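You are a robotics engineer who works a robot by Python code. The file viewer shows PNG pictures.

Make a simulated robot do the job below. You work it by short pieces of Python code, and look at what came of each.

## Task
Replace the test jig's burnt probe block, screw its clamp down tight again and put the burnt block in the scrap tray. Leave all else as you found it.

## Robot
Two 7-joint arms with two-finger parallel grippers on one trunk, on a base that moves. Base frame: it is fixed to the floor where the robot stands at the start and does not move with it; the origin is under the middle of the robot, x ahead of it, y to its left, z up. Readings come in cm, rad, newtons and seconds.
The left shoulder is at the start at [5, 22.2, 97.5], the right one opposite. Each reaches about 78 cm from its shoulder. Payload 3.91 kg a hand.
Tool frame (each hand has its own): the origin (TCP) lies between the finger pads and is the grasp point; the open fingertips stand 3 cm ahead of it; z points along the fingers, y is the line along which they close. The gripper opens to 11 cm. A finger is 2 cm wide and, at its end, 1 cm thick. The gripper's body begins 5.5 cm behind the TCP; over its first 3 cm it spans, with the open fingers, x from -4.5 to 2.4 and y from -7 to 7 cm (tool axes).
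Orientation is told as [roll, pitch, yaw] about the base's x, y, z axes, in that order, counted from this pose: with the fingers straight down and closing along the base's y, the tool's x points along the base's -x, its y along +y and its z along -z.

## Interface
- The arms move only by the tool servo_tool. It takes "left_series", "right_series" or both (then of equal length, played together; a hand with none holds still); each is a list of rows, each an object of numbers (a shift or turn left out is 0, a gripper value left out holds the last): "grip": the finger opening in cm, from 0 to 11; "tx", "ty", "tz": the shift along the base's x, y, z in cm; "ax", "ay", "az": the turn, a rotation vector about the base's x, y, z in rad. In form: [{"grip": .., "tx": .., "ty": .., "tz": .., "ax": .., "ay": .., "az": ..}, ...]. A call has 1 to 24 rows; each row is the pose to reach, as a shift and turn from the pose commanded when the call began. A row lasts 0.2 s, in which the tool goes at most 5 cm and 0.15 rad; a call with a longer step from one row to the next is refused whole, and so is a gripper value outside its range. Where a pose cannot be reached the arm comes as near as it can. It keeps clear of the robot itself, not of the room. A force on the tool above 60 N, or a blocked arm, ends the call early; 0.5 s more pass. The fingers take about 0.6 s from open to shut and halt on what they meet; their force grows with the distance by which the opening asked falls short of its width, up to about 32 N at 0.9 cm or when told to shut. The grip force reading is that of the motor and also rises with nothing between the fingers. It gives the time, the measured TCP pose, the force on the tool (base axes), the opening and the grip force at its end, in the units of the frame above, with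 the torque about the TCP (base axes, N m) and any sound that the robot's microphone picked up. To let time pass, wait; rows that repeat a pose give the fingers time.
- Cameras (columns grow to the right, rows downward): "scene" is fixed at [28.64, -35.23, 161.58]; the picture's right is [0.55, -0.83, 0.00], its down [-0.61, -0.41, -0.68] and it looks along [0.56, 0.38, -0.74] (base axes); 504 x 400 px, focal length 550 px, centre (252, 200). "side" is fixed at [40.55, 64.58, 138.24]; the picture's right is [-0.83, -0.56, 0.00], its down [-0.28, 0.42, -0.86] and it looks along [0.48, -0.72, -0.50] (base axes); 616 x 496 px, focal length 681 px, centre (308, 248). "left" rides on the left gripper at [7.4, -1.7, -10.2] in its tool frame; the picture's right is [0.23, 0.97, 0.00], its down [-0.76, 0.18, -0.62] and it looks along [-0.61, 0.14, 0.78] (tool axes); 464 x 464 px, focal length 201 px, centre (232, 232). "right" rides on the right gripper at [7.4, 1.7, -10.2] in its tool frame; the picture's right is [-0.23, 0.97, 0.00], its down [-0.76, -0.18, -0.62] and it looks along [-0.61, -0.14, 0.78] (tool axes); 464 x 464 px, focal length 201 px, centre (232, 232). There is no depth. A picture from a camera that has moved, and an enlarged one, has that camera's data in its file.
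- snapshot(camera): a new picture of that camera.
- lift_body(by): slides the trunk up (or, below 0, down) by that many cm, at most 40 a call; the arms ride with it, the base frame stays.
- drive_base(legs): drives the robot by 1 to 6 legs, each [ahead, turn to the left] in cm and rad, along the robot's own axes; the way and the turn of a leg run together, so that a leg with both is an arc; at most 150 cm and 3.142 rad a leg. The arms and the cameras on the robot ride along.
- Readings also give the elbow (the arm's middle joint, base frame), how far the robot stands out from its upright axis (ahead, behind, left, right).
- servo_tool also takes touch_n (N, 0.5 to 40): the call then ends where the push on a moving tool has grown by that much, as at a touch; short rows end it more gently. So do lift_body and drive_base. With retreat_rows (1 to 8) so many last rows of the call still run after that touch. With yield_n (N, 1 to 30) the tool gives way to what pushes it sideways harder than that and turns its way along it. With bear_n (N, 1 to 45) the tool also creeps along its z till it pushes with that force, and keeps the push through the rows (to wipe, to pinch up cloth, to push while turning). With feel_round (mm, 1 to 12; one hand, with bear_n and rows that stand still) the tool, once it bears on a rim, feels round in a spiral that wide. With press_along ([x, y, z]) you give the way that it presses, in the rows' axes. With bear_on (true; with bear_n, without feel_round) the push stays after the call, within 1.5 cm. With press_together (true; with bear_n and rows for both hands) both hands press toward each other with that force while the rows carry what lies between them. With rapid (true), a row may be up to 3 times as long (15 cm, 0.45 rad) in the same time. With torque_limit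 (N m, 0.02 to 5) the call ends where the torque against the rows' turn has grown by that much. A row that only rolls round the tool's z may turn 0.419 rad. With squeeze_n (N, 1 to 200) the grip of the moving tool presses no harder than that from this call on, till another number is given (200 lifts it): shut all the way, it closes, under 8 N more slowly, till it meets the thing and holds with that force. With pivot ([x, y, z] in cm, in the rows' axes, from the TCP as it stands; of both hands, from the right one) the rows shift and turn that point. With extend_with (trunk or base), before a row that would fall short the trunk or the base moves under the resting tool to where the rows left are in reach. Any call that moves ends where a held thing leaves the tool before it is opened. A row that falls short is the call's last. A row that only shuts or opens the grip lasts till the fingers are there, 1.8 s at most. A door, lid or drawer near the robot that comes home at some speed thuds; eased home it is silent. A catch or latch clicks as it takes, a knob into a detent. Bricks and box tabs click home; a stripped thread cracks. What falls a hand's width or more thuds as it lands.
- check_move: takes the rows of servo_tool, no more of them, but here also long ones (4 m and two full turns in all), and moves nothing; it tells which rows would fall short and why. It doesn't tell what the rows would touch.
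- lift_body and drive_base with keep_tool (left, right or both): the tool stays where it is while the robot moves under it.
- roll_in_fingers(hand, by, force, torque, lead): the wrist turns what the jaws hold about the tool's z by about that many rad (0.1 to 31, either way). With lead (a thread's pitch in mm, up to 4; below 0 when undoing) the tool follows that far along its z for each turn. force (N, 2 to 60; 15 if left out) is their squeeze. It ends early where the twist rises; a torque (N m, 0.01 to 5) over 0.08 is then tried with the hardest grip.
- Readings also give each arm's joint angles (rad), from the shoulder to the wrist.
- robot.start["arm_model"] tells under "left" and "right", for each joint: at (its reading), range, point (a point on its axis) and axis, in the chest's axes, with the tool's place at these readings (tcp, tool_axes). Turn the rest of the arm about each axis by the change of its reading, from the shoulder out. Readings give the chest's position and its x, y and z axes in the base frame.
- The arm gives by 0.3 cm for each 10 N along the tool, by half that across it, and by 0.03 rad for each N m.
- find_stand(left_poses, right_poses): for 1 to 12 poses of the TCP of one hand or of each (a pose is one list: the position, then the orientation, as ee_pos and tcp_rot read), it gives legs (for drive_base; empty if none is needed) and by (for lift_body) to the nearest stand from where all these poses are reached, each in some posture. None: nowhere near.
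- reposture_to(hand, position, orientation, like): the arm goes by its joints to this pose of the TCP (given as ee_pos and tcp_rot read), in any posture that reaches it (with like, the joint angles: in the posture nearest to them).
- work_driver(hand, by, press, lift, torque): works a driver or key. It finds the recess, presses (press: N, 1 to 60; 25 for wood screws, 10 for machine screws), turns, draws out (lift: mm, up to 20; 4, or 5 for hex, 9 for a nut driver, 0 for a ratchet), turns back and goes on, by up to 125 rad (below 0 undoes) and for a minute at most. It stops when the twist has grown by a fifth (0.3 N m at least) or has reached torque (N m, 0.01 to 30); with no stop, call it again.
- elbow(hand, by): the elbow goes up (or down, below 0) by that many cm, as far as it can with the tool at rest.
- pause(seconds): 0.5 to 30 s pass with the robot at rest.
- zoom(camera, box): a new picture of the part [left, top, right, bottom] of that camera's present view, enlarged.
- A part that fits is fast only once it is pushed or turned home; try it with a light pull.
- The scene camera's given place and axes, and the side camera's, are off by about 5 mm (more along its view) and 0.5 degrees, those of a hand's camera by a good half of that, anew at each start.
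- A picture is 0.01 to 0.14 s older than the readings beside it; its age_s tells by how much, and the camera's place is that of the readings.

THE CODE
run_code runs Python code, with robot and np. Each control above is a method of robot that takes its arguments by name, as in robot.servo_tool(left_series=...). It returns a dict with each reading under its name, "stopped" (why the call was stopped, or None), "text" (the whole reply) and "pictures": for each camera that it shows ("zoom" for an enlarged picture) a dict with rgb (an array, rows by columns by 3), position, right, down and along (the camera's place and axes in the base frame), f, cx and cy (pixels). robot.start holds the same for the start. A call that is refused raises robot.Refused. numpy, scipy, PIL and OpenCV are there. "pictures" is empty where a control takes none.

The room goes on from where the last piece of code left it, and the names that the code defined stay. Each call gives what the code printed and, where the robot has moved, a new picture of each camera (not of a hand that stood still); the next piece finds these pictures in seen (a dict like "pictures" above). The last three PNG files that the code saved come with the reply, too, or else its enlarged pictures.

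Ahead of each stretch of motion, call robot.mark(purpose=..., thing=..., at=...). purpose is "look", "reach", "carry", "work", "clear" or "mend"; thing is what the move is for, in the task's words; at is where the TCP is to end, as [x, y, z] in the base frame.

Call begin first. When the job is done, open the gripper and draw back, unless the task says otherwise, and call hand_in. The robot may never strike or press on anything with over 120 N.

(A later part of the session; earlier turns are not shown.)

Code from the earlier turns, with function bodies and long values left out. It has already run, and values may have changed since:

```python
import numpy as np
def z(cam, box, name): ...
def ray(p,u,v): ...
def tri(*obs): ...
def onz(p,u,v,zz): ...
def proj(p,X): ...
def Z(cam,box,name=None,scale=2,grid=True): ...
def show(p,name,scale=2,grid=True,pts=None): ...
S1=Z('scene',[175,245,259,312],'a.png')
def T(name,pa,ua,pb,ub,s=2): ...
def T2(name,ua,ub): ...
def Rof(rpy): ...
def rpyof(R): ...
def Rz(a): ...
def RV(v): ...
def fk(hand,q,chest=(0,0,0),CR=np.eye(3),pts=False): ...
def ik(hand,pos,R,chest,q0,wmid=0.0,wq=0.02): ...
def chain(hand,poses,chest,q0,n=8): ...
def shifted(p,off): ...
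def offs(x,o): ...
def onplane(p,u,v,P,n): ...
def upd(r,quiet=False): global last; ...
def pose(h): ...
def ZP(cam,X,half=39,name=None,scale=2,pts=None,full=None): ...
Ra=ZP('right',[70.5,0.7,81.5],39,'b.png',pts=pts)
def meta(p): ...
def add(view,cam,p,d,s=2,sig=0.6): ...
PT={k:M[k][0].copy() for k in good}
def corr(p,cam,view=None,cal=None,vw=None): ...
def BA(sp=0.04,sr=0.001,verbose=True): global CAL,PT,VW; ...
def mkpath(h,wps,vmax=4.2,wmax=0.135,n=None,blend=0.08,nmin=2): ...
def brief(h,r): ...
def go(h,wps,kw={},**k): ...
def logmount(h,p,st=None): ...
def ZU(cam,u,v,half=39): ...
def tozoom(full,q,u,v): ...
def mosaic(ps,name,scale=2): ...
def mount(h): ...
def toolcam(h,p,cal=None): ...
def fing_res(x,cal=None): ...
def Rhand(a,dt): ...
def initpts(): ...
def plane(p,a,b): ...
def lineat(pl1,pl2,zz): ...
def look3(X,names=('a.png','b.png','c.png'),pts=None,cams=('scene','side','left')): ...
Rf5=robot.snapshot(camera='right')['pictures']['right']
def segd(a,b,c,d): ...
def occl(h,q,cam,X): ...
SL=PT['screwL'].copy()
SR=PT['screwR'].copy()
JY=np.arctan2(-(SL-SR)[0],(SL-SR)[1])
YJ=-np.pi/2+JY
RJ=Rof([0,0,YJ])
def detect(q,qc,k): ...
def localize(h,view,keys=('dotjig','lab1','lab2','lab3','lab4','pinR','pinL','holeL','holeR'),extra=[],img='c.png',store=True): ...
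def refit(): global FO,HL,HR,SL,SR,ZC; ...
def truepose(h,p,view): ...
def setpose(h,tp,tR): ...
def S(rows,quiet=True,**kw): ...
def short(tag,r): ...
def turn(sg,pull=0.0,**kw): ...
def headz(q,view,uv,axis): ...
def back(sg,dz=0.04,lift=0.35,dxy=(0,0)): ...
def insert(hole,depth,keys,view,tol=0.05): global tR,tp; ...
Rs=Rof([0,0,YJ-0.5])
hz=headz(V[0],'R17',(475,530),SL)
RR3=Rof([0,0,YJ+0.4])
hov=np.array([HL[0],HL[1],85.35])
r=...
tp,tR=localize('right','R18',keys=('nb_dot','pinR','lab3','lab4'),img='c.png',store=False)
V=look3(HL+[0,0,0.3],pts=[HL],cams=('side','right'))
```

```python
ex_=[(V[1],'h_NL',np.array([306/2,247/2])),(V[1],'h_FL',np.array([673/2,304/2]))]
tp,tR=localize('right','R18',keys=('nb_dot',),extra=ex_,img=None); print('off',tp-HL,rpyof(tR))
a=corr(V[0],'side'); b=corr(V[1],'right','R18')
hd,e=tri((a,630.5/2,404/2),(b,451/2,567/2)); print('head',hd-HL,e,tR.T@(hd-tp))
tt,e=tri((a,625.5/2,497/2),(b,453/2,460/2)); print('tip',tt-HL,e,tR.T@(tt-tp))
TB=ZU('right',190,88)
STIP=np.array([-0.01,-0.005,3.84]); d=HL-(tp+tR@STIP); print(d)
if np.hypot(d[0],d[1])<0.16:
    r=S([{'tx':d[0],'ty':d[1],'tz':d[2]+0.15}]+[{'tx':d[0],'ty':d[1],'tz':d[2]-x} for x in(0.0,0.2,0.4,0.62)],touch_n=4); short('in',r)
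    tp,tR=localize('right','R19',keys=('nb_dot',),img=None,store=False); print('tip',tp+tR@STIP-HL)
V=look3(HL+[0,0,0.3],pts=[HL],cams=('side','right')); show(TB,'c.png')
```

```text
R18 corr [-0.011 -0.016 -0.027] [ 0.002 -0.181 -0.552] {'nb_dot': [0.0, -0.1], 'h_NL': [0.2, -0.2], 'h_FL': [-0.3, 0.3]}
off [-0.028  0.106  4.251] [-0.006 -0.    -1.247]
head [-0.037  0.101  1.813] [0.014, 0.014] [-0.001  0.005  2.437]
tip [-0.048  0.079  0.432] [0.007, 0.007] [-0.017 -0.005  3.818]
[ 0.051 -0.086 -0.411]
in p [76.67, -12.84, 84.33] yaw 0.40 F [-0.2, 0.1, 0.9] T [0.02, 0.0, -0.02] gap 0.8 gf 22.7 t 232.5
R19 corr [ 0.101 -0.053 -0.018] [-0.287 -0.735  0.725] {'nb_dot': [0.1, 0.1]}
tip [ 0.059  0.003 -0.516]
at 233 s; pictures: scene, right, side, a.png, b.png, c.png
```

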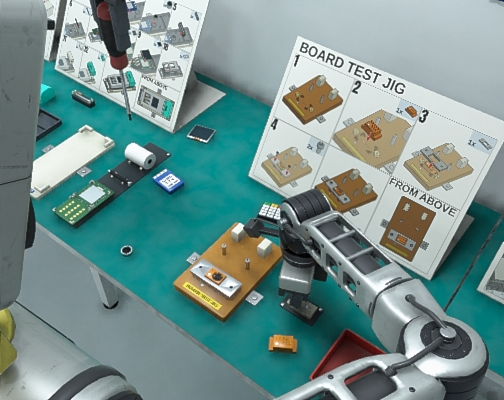

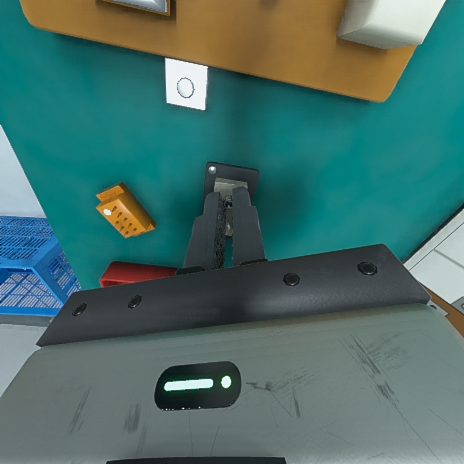

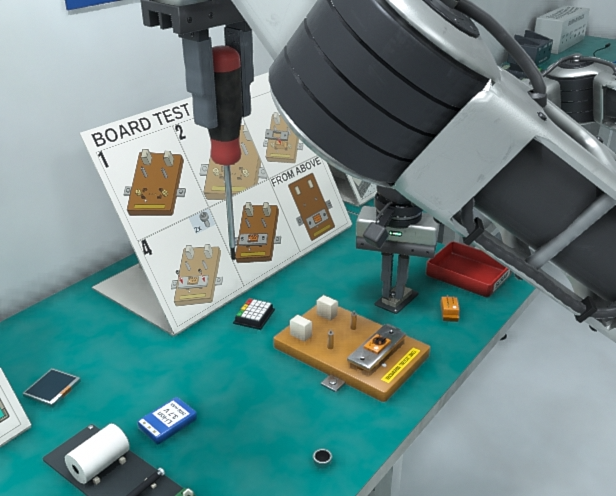

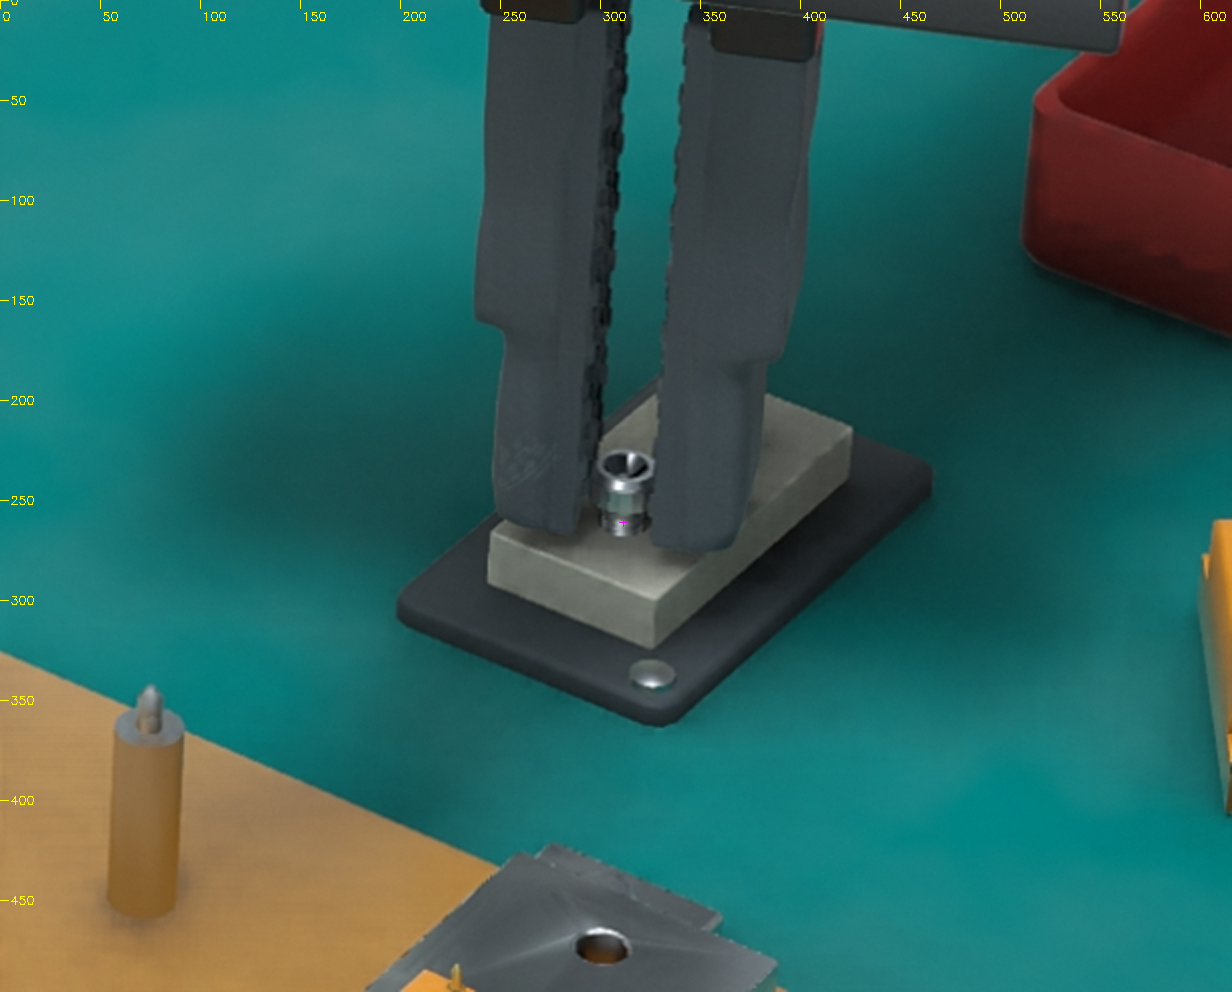

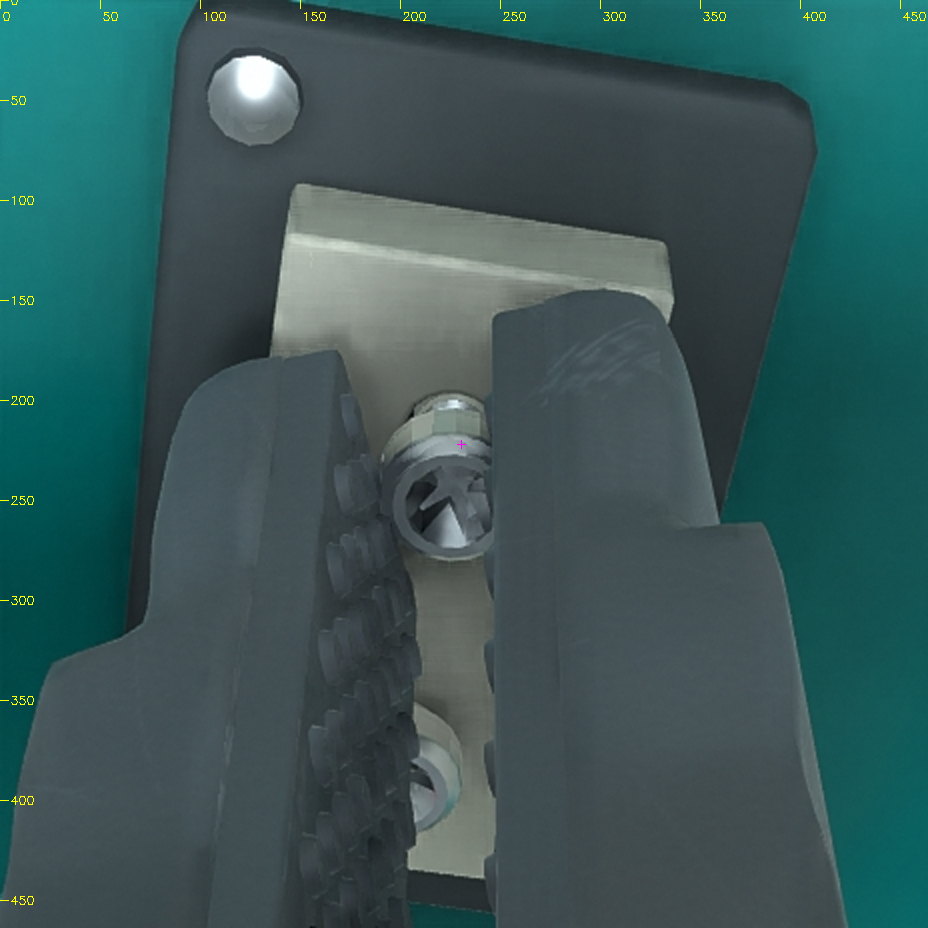

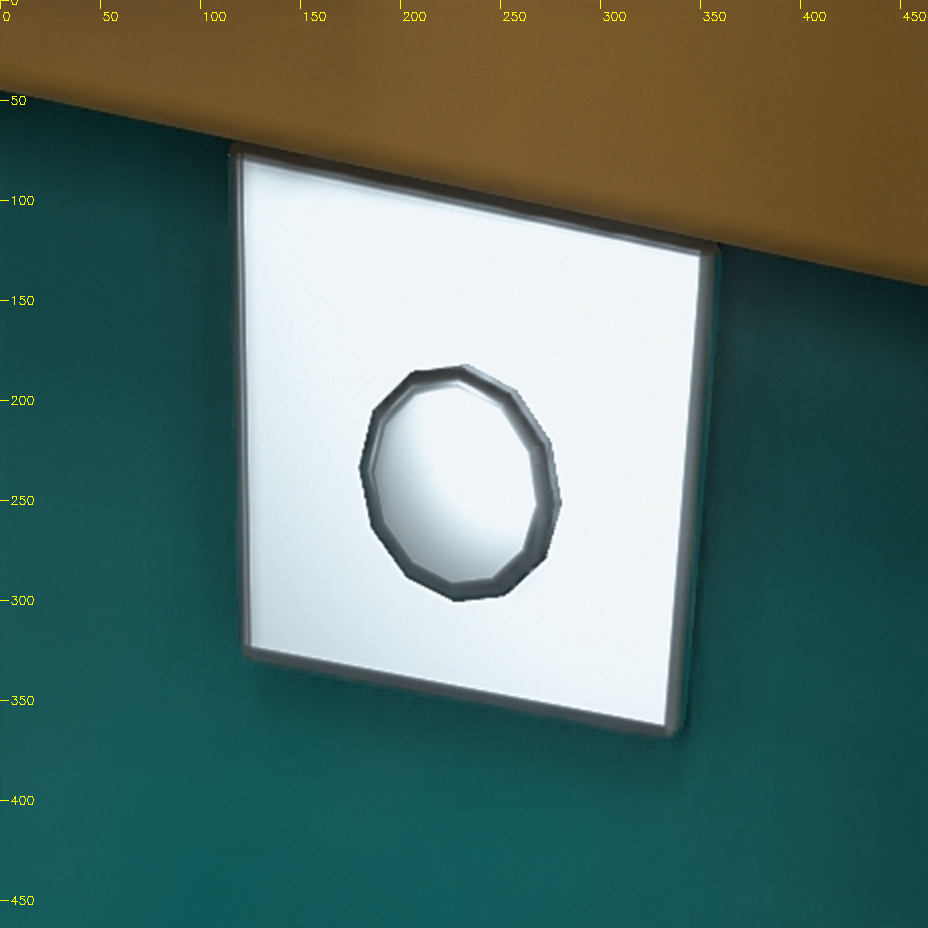

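```python
add('R18','right',TB,dict(boltR=(455,483)),sig=1.2); add('S','scene',S1,dict(boltR=(955,621)),sig=1.0); add('R1','right',Ra,dict(boltR=(89,686)),sig=1.0); initpts()
robot.mark(purpose='clear',thing='left clamp screw',at=[HL[0],HL[1],88])
S([{'grip':1.4}])
CJ=(SL+SR)/2; setpose('right',tp,tR); hov=np.array([CJ[0]-0.05,CJ[1],87.6])
robot.mark(purpose='reach',thing='clamp',at=[CJ[0],CJ[1],85.5])
r=go('right',[(tp+[0,0,1.5],tR,1.4),(tp+[-0.3,0.3,5],tR,2.0),(hov+[0,-0.5,2.0],RJ,4.6),(hov,RJ,4.6)],vmax=3.0,blend=0.1)
tp,tR=localize('right','R20',keys=('dotjig','lab1','lab2','lab3','lab4','pinR','pinL')); print('off',tp-CJ,rpyof(tR))
V=look3(CJ,pts=[SL,SR],cams=('side',))
K1=ZU('right',228,180,55); show(K1,'b.png')
```

```text
right pos [71.93, 0.81, 87.42] rot [0.001, -0.005, -1.641] F [0.8, -0.5, 0.4] T [-0.01, -0.01, 0.02] gap 4.45 gf 0.0 q [1.51, 0.215, -1.684, 1.6, -1.635, 1.45, -0.112] | stopped: None t 235.4
   >> right joints allow a turn about the tool's z of: [3.142, -2.793]
R20 corr [ 0.009 -0.066 -0.049] [-1.02   0.151  0.679] {'lab1': [0.5, 0.3], 'lab3': [-0.4, 0.2], 'pinL': [-0.1, -0.3]}
off [-0.043  0.036  4.165] [ 0.003 -0.005 -1.64 ]
at 235 s; pictures: scene, right, side, c.png, a.png, b.png
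```

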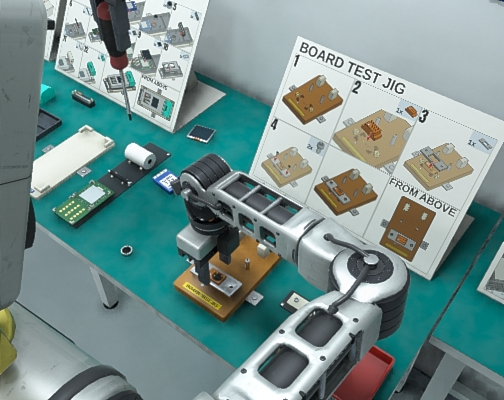

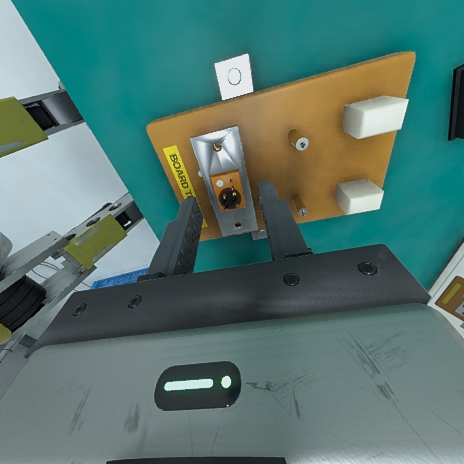

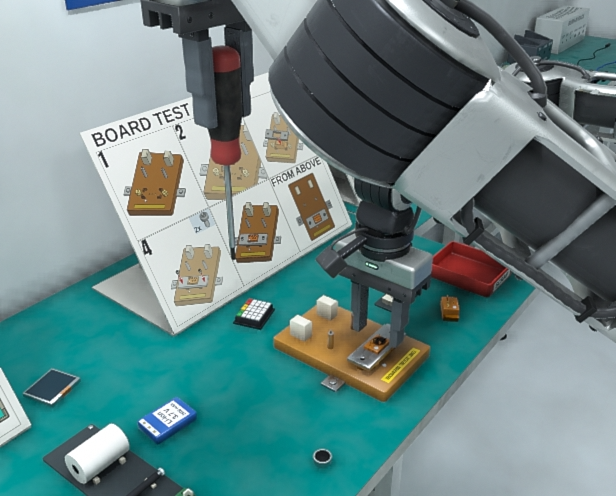

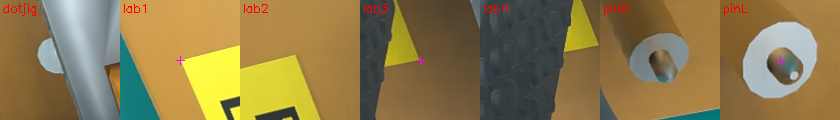

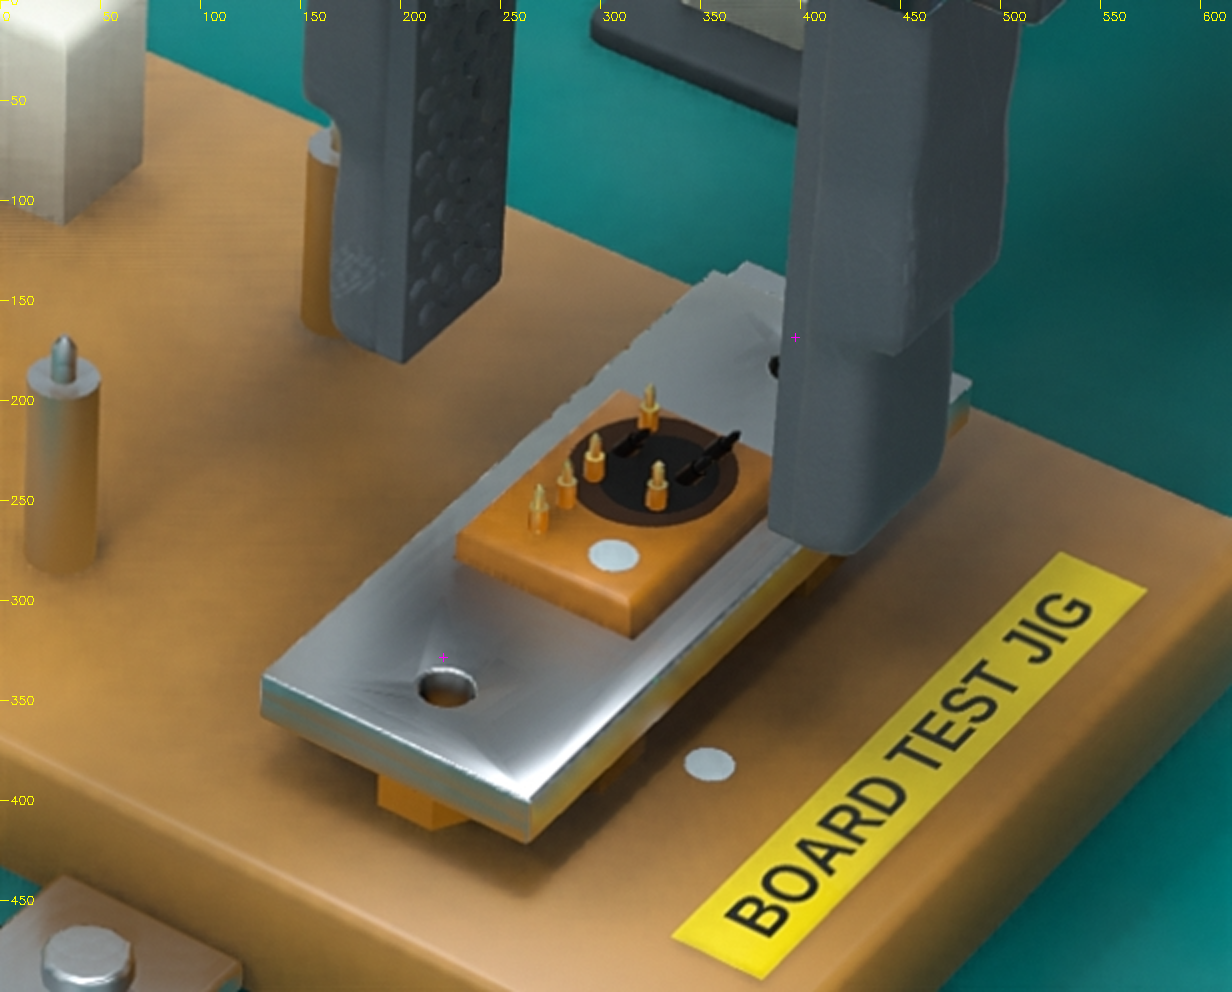

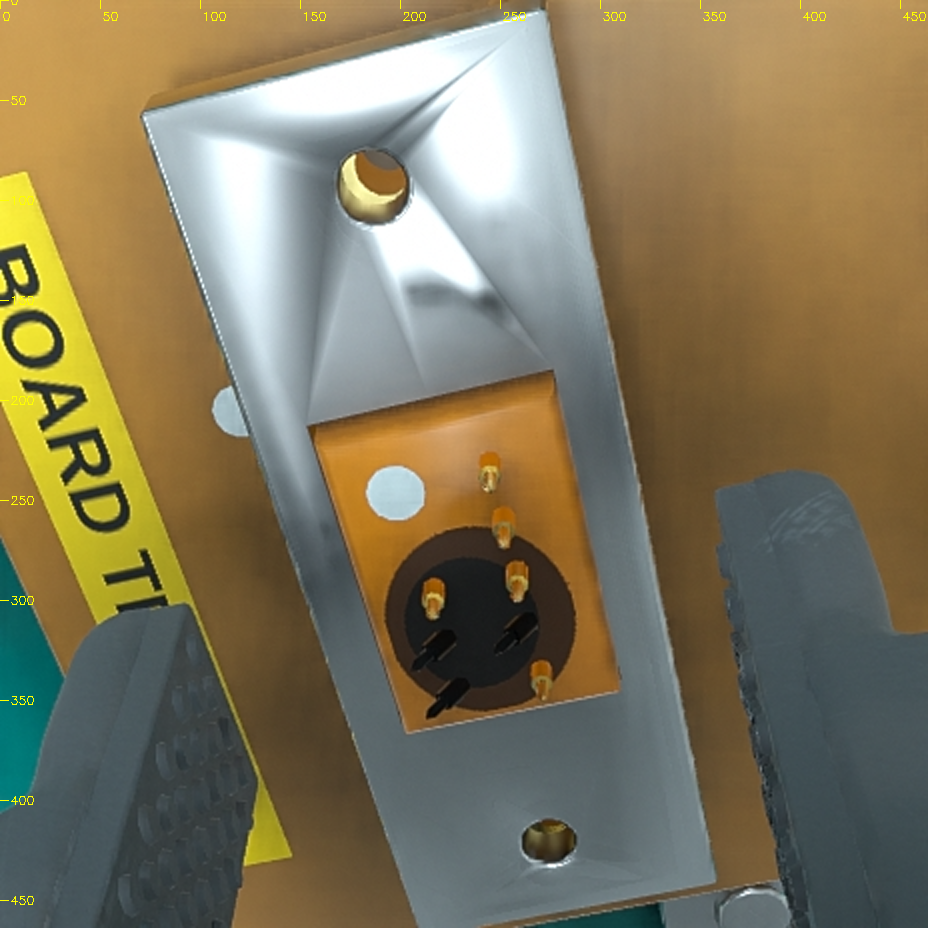

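```python
ey=(SL-SR); ey[2]=0; ey/=np.linalg.norm(ey); ex=np.cross(ey,[0,0,1])
def J(P): d=np.array(P)-CJ; return np.array([d@ex,d@ey,P[2]])
kc=corr(K1,'right','R20')
h1=onz(kc,374/2,186/2,ZC); h2=onz(kc,549/2,843/2,ZC); print(J(h1),J(h2))
for uv in[(141,114),(547,8),(716,882),(307,425),(554,369)]: print(J(onz(kc,uv[0]/2,uv[1]/2,ZC)))
for uv in[(406,734),(620,692),(395.5,492.5)]: print('blk',J(onz(kc,uv[0]/2,uv[1]/2,83.37)))
print('dot orig',J(PT['dotblock']))
CC=(h1+h2)/2; cy=np.arctan2(-(h1-h2)[0],(h1-h2)[1]); print(CC,cy,JY)
setpose('right',tp,tR); RC=Rof([0,0,-np.pi/2+(cy+JY)/2])
r=go('right',[([CC[0],CC[1],85.48],RC,None)],n=3)
tp,tR=localize('right','R21',keys=('dotjig','lab1','lab2','lab3','lab4','pinR','pinL'),img=None); print('off',tp-CC,rpyof(tR))
if abs((tp-CC)@ex)<0.12 and 85.25<tp[2]<85.65:
    r=S([{'grip':0}],squeeze_n=20); short('shut',r)
    tp,tR=localize('right','R22',keys=('dotjig','lab1','lab2','lab3','lab4','pinR','pinL'),img=None,store=False); print('off',tp-CC,rpyof(tR))
K2=ZU('right',228,190,62); show(K2,'b.png')
```

```text
[-0.069  3.499 82.911] [-0.05  -3.54  82.911]
[-1.767  4.468 82.911]
[ 1.617  4.486 82.911]
[ 1.645 -4.492 82.911]
[-1.225  1.622 82.911]
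[ 1.079  1.625 82.911]
blk [-1.112 -1.537 83.37 ]
blk [ 1.071 -1.542 83.37 ]
blk [-0.536  1.004 83.37 ]
dot orig [-0.489  1.009 83.374]
[71.933  0.784 82.911] -0.06997094353135064 -0.07250408802777537
right pos [71.9, 0.9, 85.6] rot [-0.003, 0.005, -1.65] F [-0.1, -0.9, 0.6] T [-0.05, 0.04, -0.04] gap 4.45 gf 0.0 q [1.473, 0.215, -1.705, 1.583, -1.665, 1.414, -0.113] | stopped: None t 236.5
   >> right joints allow a turn about the tool's z of: [3.142, -2.793]
R21 corr [ 0.016 -0.132 -0.048] [-1.077  0.297  2.051] {'lab1': [0.0, 0.2], 'lab2': [0.2, 0.2], 'lab3': [-0.0, 0.0], 'pinL': [-0.1, -0.4]}
off [0.037 0.034 2.571] [-0.003  0.003 -1.65 ]
shut p [71.97, 0.76, 85.49] yaw -0.01 F [0.2, -1.4, 0.7] T [0.0, -0.03, 0.01] gap 3.36 gf 18.5 t 237.2
R22 corr [-0.016 -0.035 -0.14 ] [-0.006 -0.322 -0.442] {'lab1': [0.2, 0.1], 'lab2': [0.1, -0.3], 'pinL': [-0.2, 0.1]}
off [-0.008 -0.025  2.552] [-0.003  0.002 -1.648]
at 237 s; pictures: scene, right, side, b.png
```

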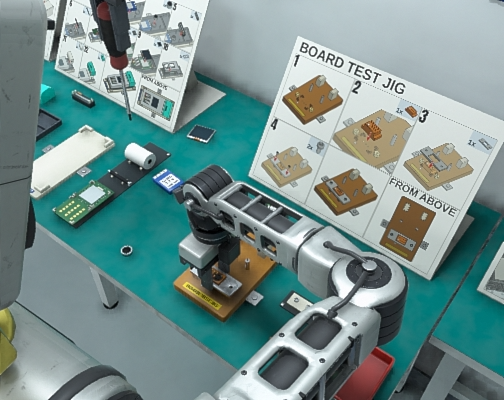

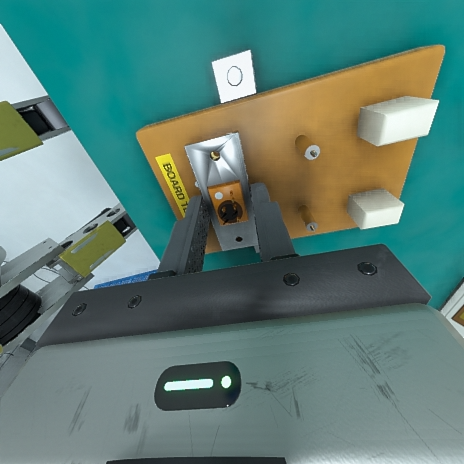

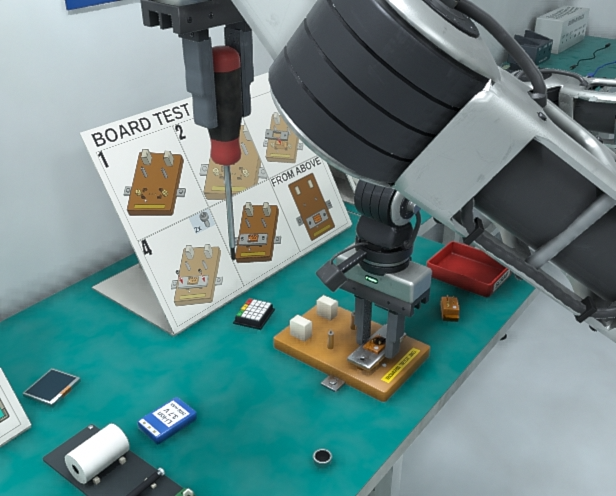

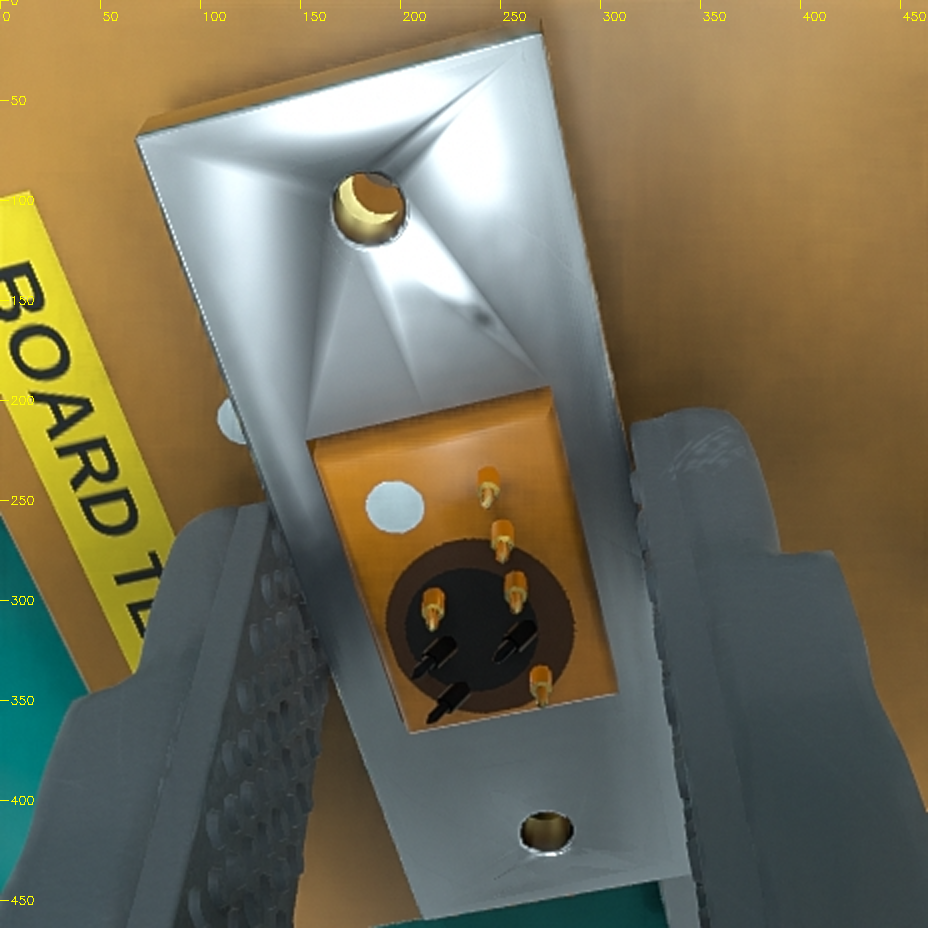

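```python
CLGRIP=(tp.copy(),tR.copy()); ZB=PT['nb_bNL'][2]; ZJ=PT['dotjig'][2]
CPARK=np.array([83.5,-13.0,ZB+3.08])
robot.mark(purpose='carry',thing='clamp',at=CPARK.tolist())
r=S([{'tz':0.3},{'tz':0.7},{'tz':1.3},{'tz':2.2}]); short('lift',r)
V=look3(CJ,cams=('side',))
K3=ZU('right',228,190,62); show(K3,'b.png')
```

```text
lift p [71.82, 0.6, 87.66] yaw -0.01 F [-0.2, 0.2, -1.5] T [0.01, 0.0, 0.02] gap 3.36 gf 18.7 t 238.4
at 238 s; pictures: scene, right, side, a.png, b.png
```

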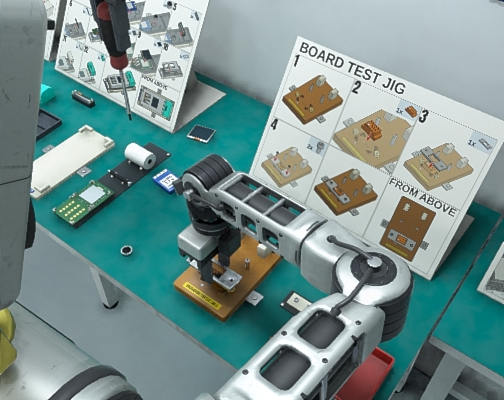

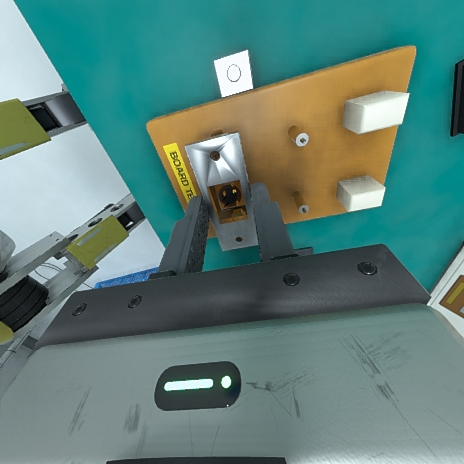

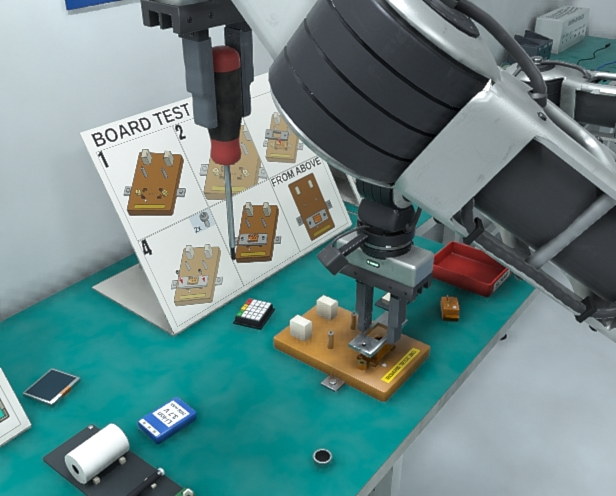

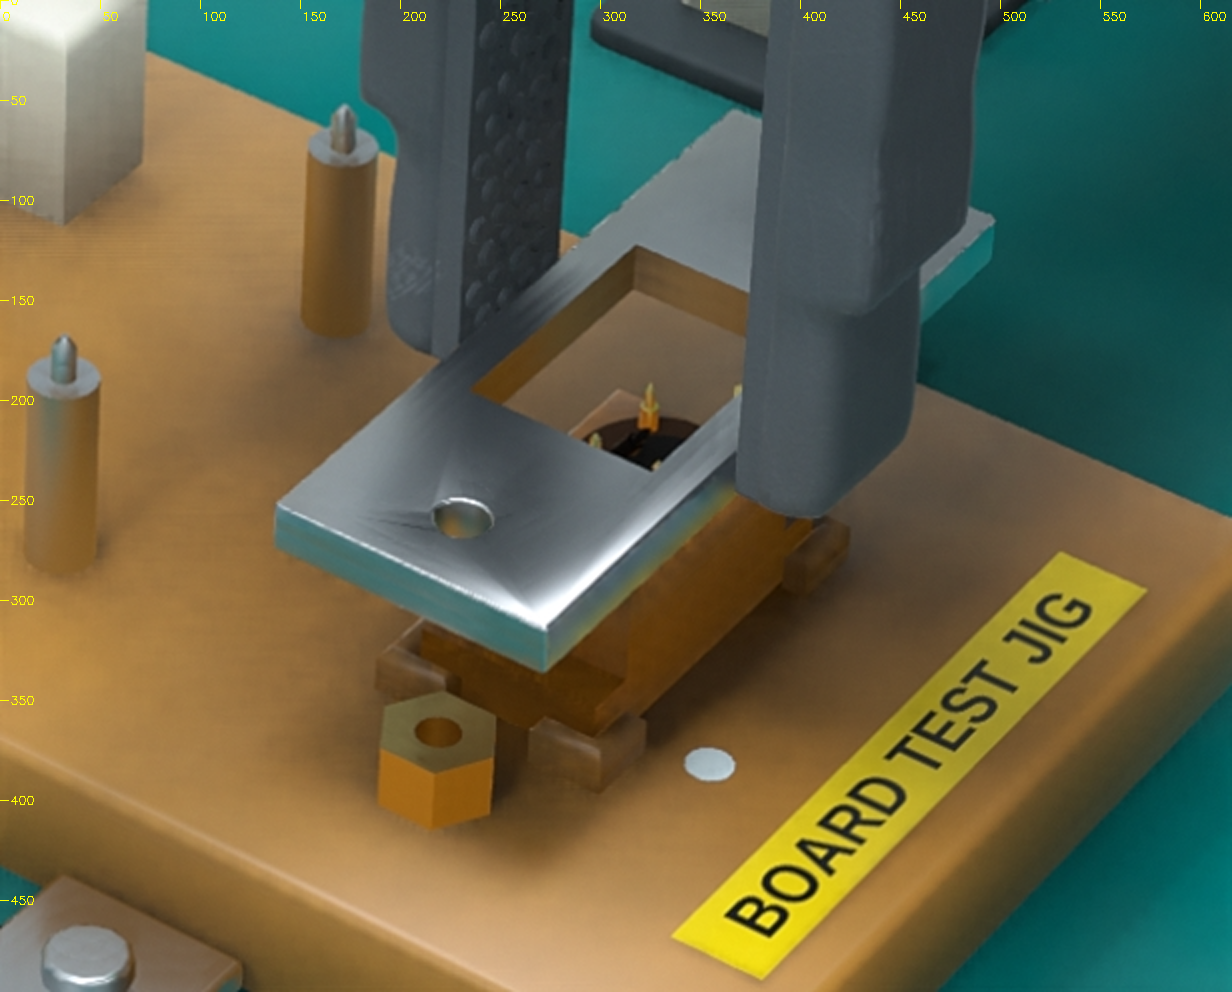

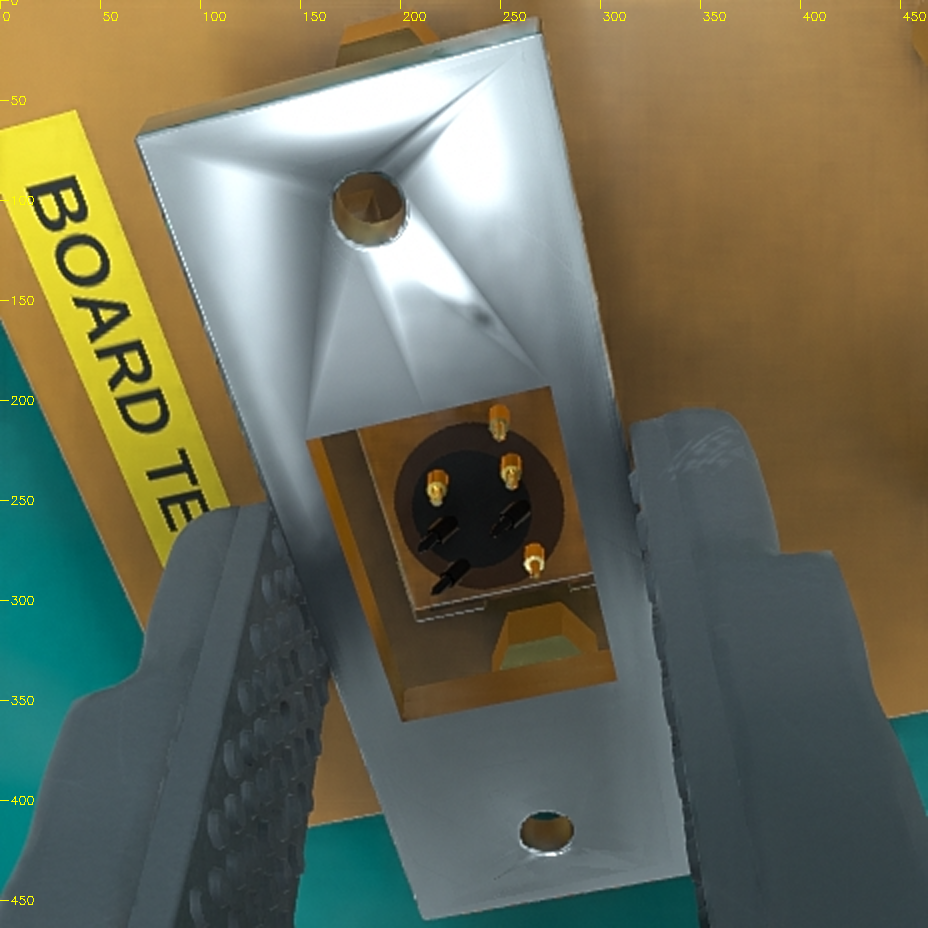

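```python
p0,R0_=pose('right')
r=go('right',[(p0+[0,0,2.2],RJ,None),(CPARK+[0,0,6.5],RJ,None),(CPARK+[0,0,0.6],RJ,None)],vmax=3.0,blend=0.1)
dz=CPARK[2]-0.12-r['right_ee_pos'][2]
r=S([{'tz':dz*k/3} for k in(1,2,3)],touch_n=3); short('down',r)
CPUT=pose('right')
robot.mark(purpose='clear',thing='clamp',at=(CPARK+[0,0,6]).tolist())
r=S([{'grip':4.3}]); short('open',r)
p0,R0_=pose('right'); BC=CJ+ex*-0.04; hov=np.array([BC[0],BC[1],87.6])
robot.mark(purpose='reach',thing='burnt probe block',at=[BC[0],BC[1],85.3])
r=go('right',[(p0+[0,0,6.3],RJ,4.3),(hov+[0,0,1.8],RJ,3.6),(hov,RJ,3.6)],vmax=3.2,blend=0.1)
JK=('dotjig','lab1','lab2','lab3','lab4','pinR','pinL')
tp,tR=localize('right','R23',keys=JK,img=None); print('off',J(tp),rpyof(tR))
V=look3(CJ-[0,0,1],cams=('side',))
K4=ZU('right',228,180,55); show(K4,'b.png')
```

```text
right pos [83.54, -12.75, 83.76] rot [0.003, -0.001, -1.64] F [-0.1, 0.1, -1.3] T [-0.01, 0.03, 0.01] gap 3.36 gf 17.9 q [1.44, 0.407, -1.677, 1.232, -1.635, 1.382, -0.668] | stopped: None t 241.0
   >> right joints allow a turn about the tool's z of: [3.665, -2.269]
down p [83.62, -12.79, 83.16] yaw 0.00 F [0.4, -0.4, 0.1] T [0.07, 0.03, 0.06] gap 3.36 gf 18.2 t 242.1
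open p [83.63, -12.8, 83.16] yaw 0.00 F [-0.4, -0.4, 0.1] T [-0.01, 0.03, 0.01] gap 4.35 gf 0.0 t 242.7
right pos [71.73, 0.58, 87.52] rot [0.0, 0.003, -1.643] F [-0.1, -0.1, 0.2] T [-0.01, 0.02, -0.01] gap 3.7 gf 0.0 q [1.525, 0.227, -1.691, 1.616, -1.621, 1.44, -0.105] | stopped: None t 245.3
   >> right joints allow a turn about the tool's z of: [3.142, -2.793]
R23 corr [-0.009 -0.003 -0.114] [-0.127 -0.017  0.399] {'dotjig': [-0.3, 0.3], 'lab1': [0.5, -0.1], 'pinL': [-0.2, -0.2]}
off [-0.229 -0.195 87.494] [ 0.     0.002 -1.642]
at 245 s; pictures: scene, right, side, a.png, b.png
```

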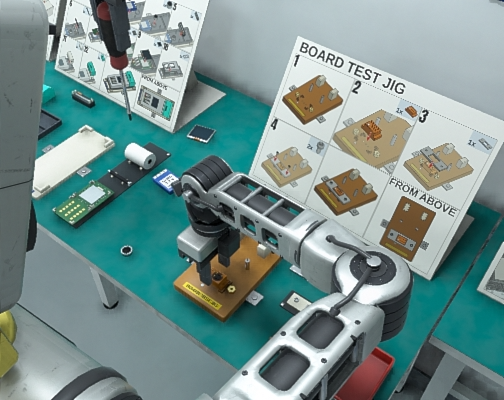

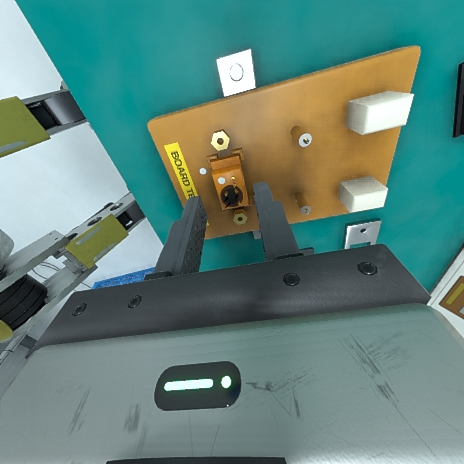

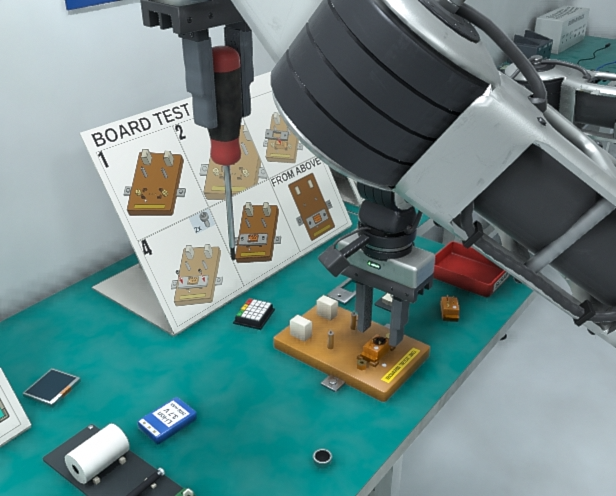

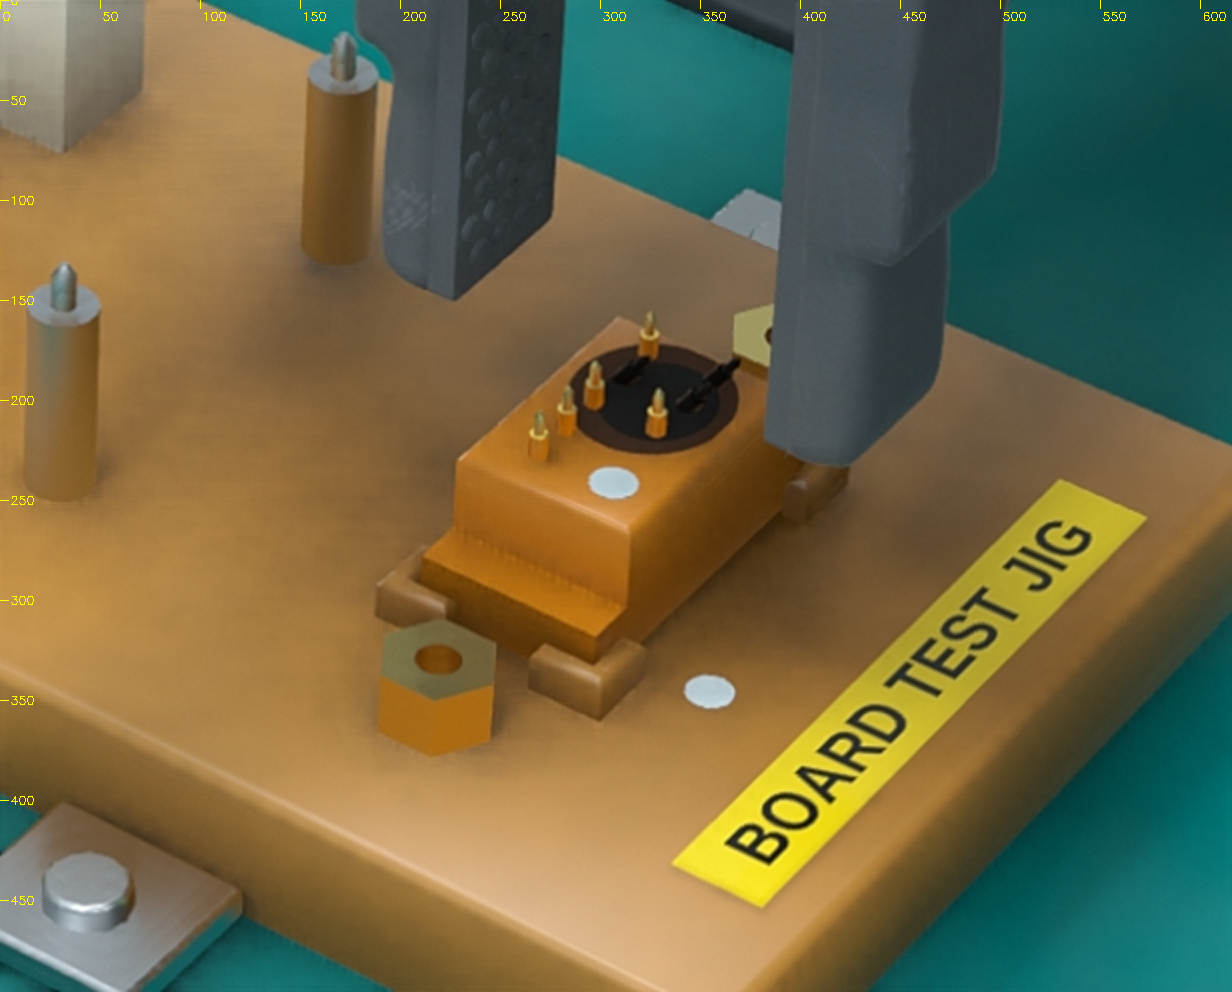

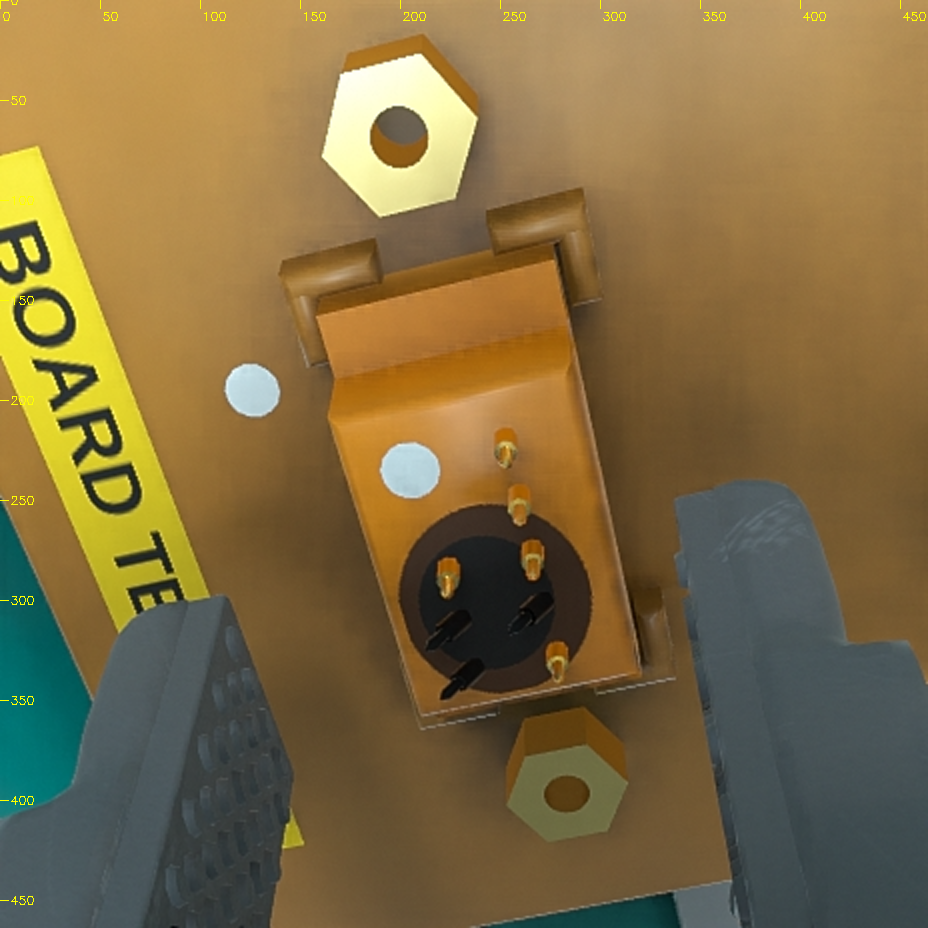

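```python
add('R23','right',K4,dict(nutL=(399.5,136.5),nutR=(567,793),lab2=(38,146),lab3=(304,845)),sig=0.7); add('D','side',V[0],dict(nutL=(438.5,659)),sig=0.7)
kc=corr(K4,'right','R23'); PT['nutR']=onz(kc,567/2,793/2,82.38); initpts()
print(J(PT['nutL']),J(PT['nutR']))
for uv in[(279,263),(582,188),(677,679),(419,729)]: print('stop',J(onz(kc,uv[0]/2,uv[1]/2,ZJ+(0 if uv[1]<300 else 0.35))))
for uv in[(318,314),(553,259)]: print('shoulder',J(onz(kc,uv[0]/2,uv[1]/2,ZJ+0.78)))
r5=corr(Rf5,'right','R5'); TC=[onz(r5,u,v,82.6) for u,v in[(154,141),(256,113),(268,196),(183,214)]]; print(TC); TRAY=np.mean(TC,0); print(TRAY)
setpose('right',tp,tR)
r=go('right',[([BC[0]-0.03,BC[1],85.3],RJ,None)],n=3)
tp,tR=localize('right','R24',keys=JK,img=None); print('off',J(tp),rpyof(tR))
if abs(J(tp)[0]+0.04)<0.15:
    r=S([{'grip':0}],squeeze_n=18); short('shut',r)
    tp,tR=localize('right','R25',keys=JK,img=None,store=False); print('off',J(tp),rpyof(tR))
K5=ZU('right',228,190,55); show(K5,'b.png')
```

```text
[-0.001  3.499 82.351] [ 0.027 -3.459 82.38 ]
stop [-1.469  2.514 81.607]
stop [ 1.421  2.531 81.607]
stop [ 1.434 -2.559 81.957]
stop [-1.43  -2.544 81.957]
shoulder [-1.112  2.221 82.387]
shoulder [ 1.063  2.218 82.387]
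[array([ 65.122, -21.567,  82.6  ]), array([ 75.909, -22.179,  82.6  ]), array([ 75.363, -31.389,  82.6  ]), array([ 64.062, -30.765,  82.6  ])]
[ 70.114 -26.475  82.6  ]
right pos [71.96, 0.79, 85.42] rot [0.001, 0.004, -1.644] F [-0.2, 0.1, 0.5] T [0.0, 0.01, 0.02] gap 3.7 gf 0.1 q [1.489, 0.213, -1.716, 1.587, -1.653, 1.408, -0.117] | stopped: None t 246.1
   >> right joints allow a turn about the tool's z of: [3.142, -2.793]
R24 corr [ 0.047 -0.021 -0.049] [0.795 0.889 1.742] {'dotjig': [-0.4, 0.4], 'lab1': [0.0, 0.2], 'lab2': [-0.0, 0.0], 'pinR': [-0.0, -1.5], 'pinL': [0.4, 0.3]}
off [ 0.007  0.012 85.509] [-0.001  0.001 -1.643]
shut p [71.97, 0.79, 85.41] yaw -0.00 F [0.1, -0.3, 0.2] T [-0.02, -0.02, 0.01] gap 2.12 gf 15.9 t 247.5
R25 corr [ 0.047  0.003 -0.164] [-0.176 -0.162  1.479] {'dotjig': [-0.2, 0.3], 'lab1': [0.3, 0.1], 'lab2': [0.2, 0.0], 'pinL': [-0.2, -0.4]}
off [ 0.025  0.029 85.397] [-0.     0.001 -1.643]
at 248 s; pictures: scene, right, side, b.png
```

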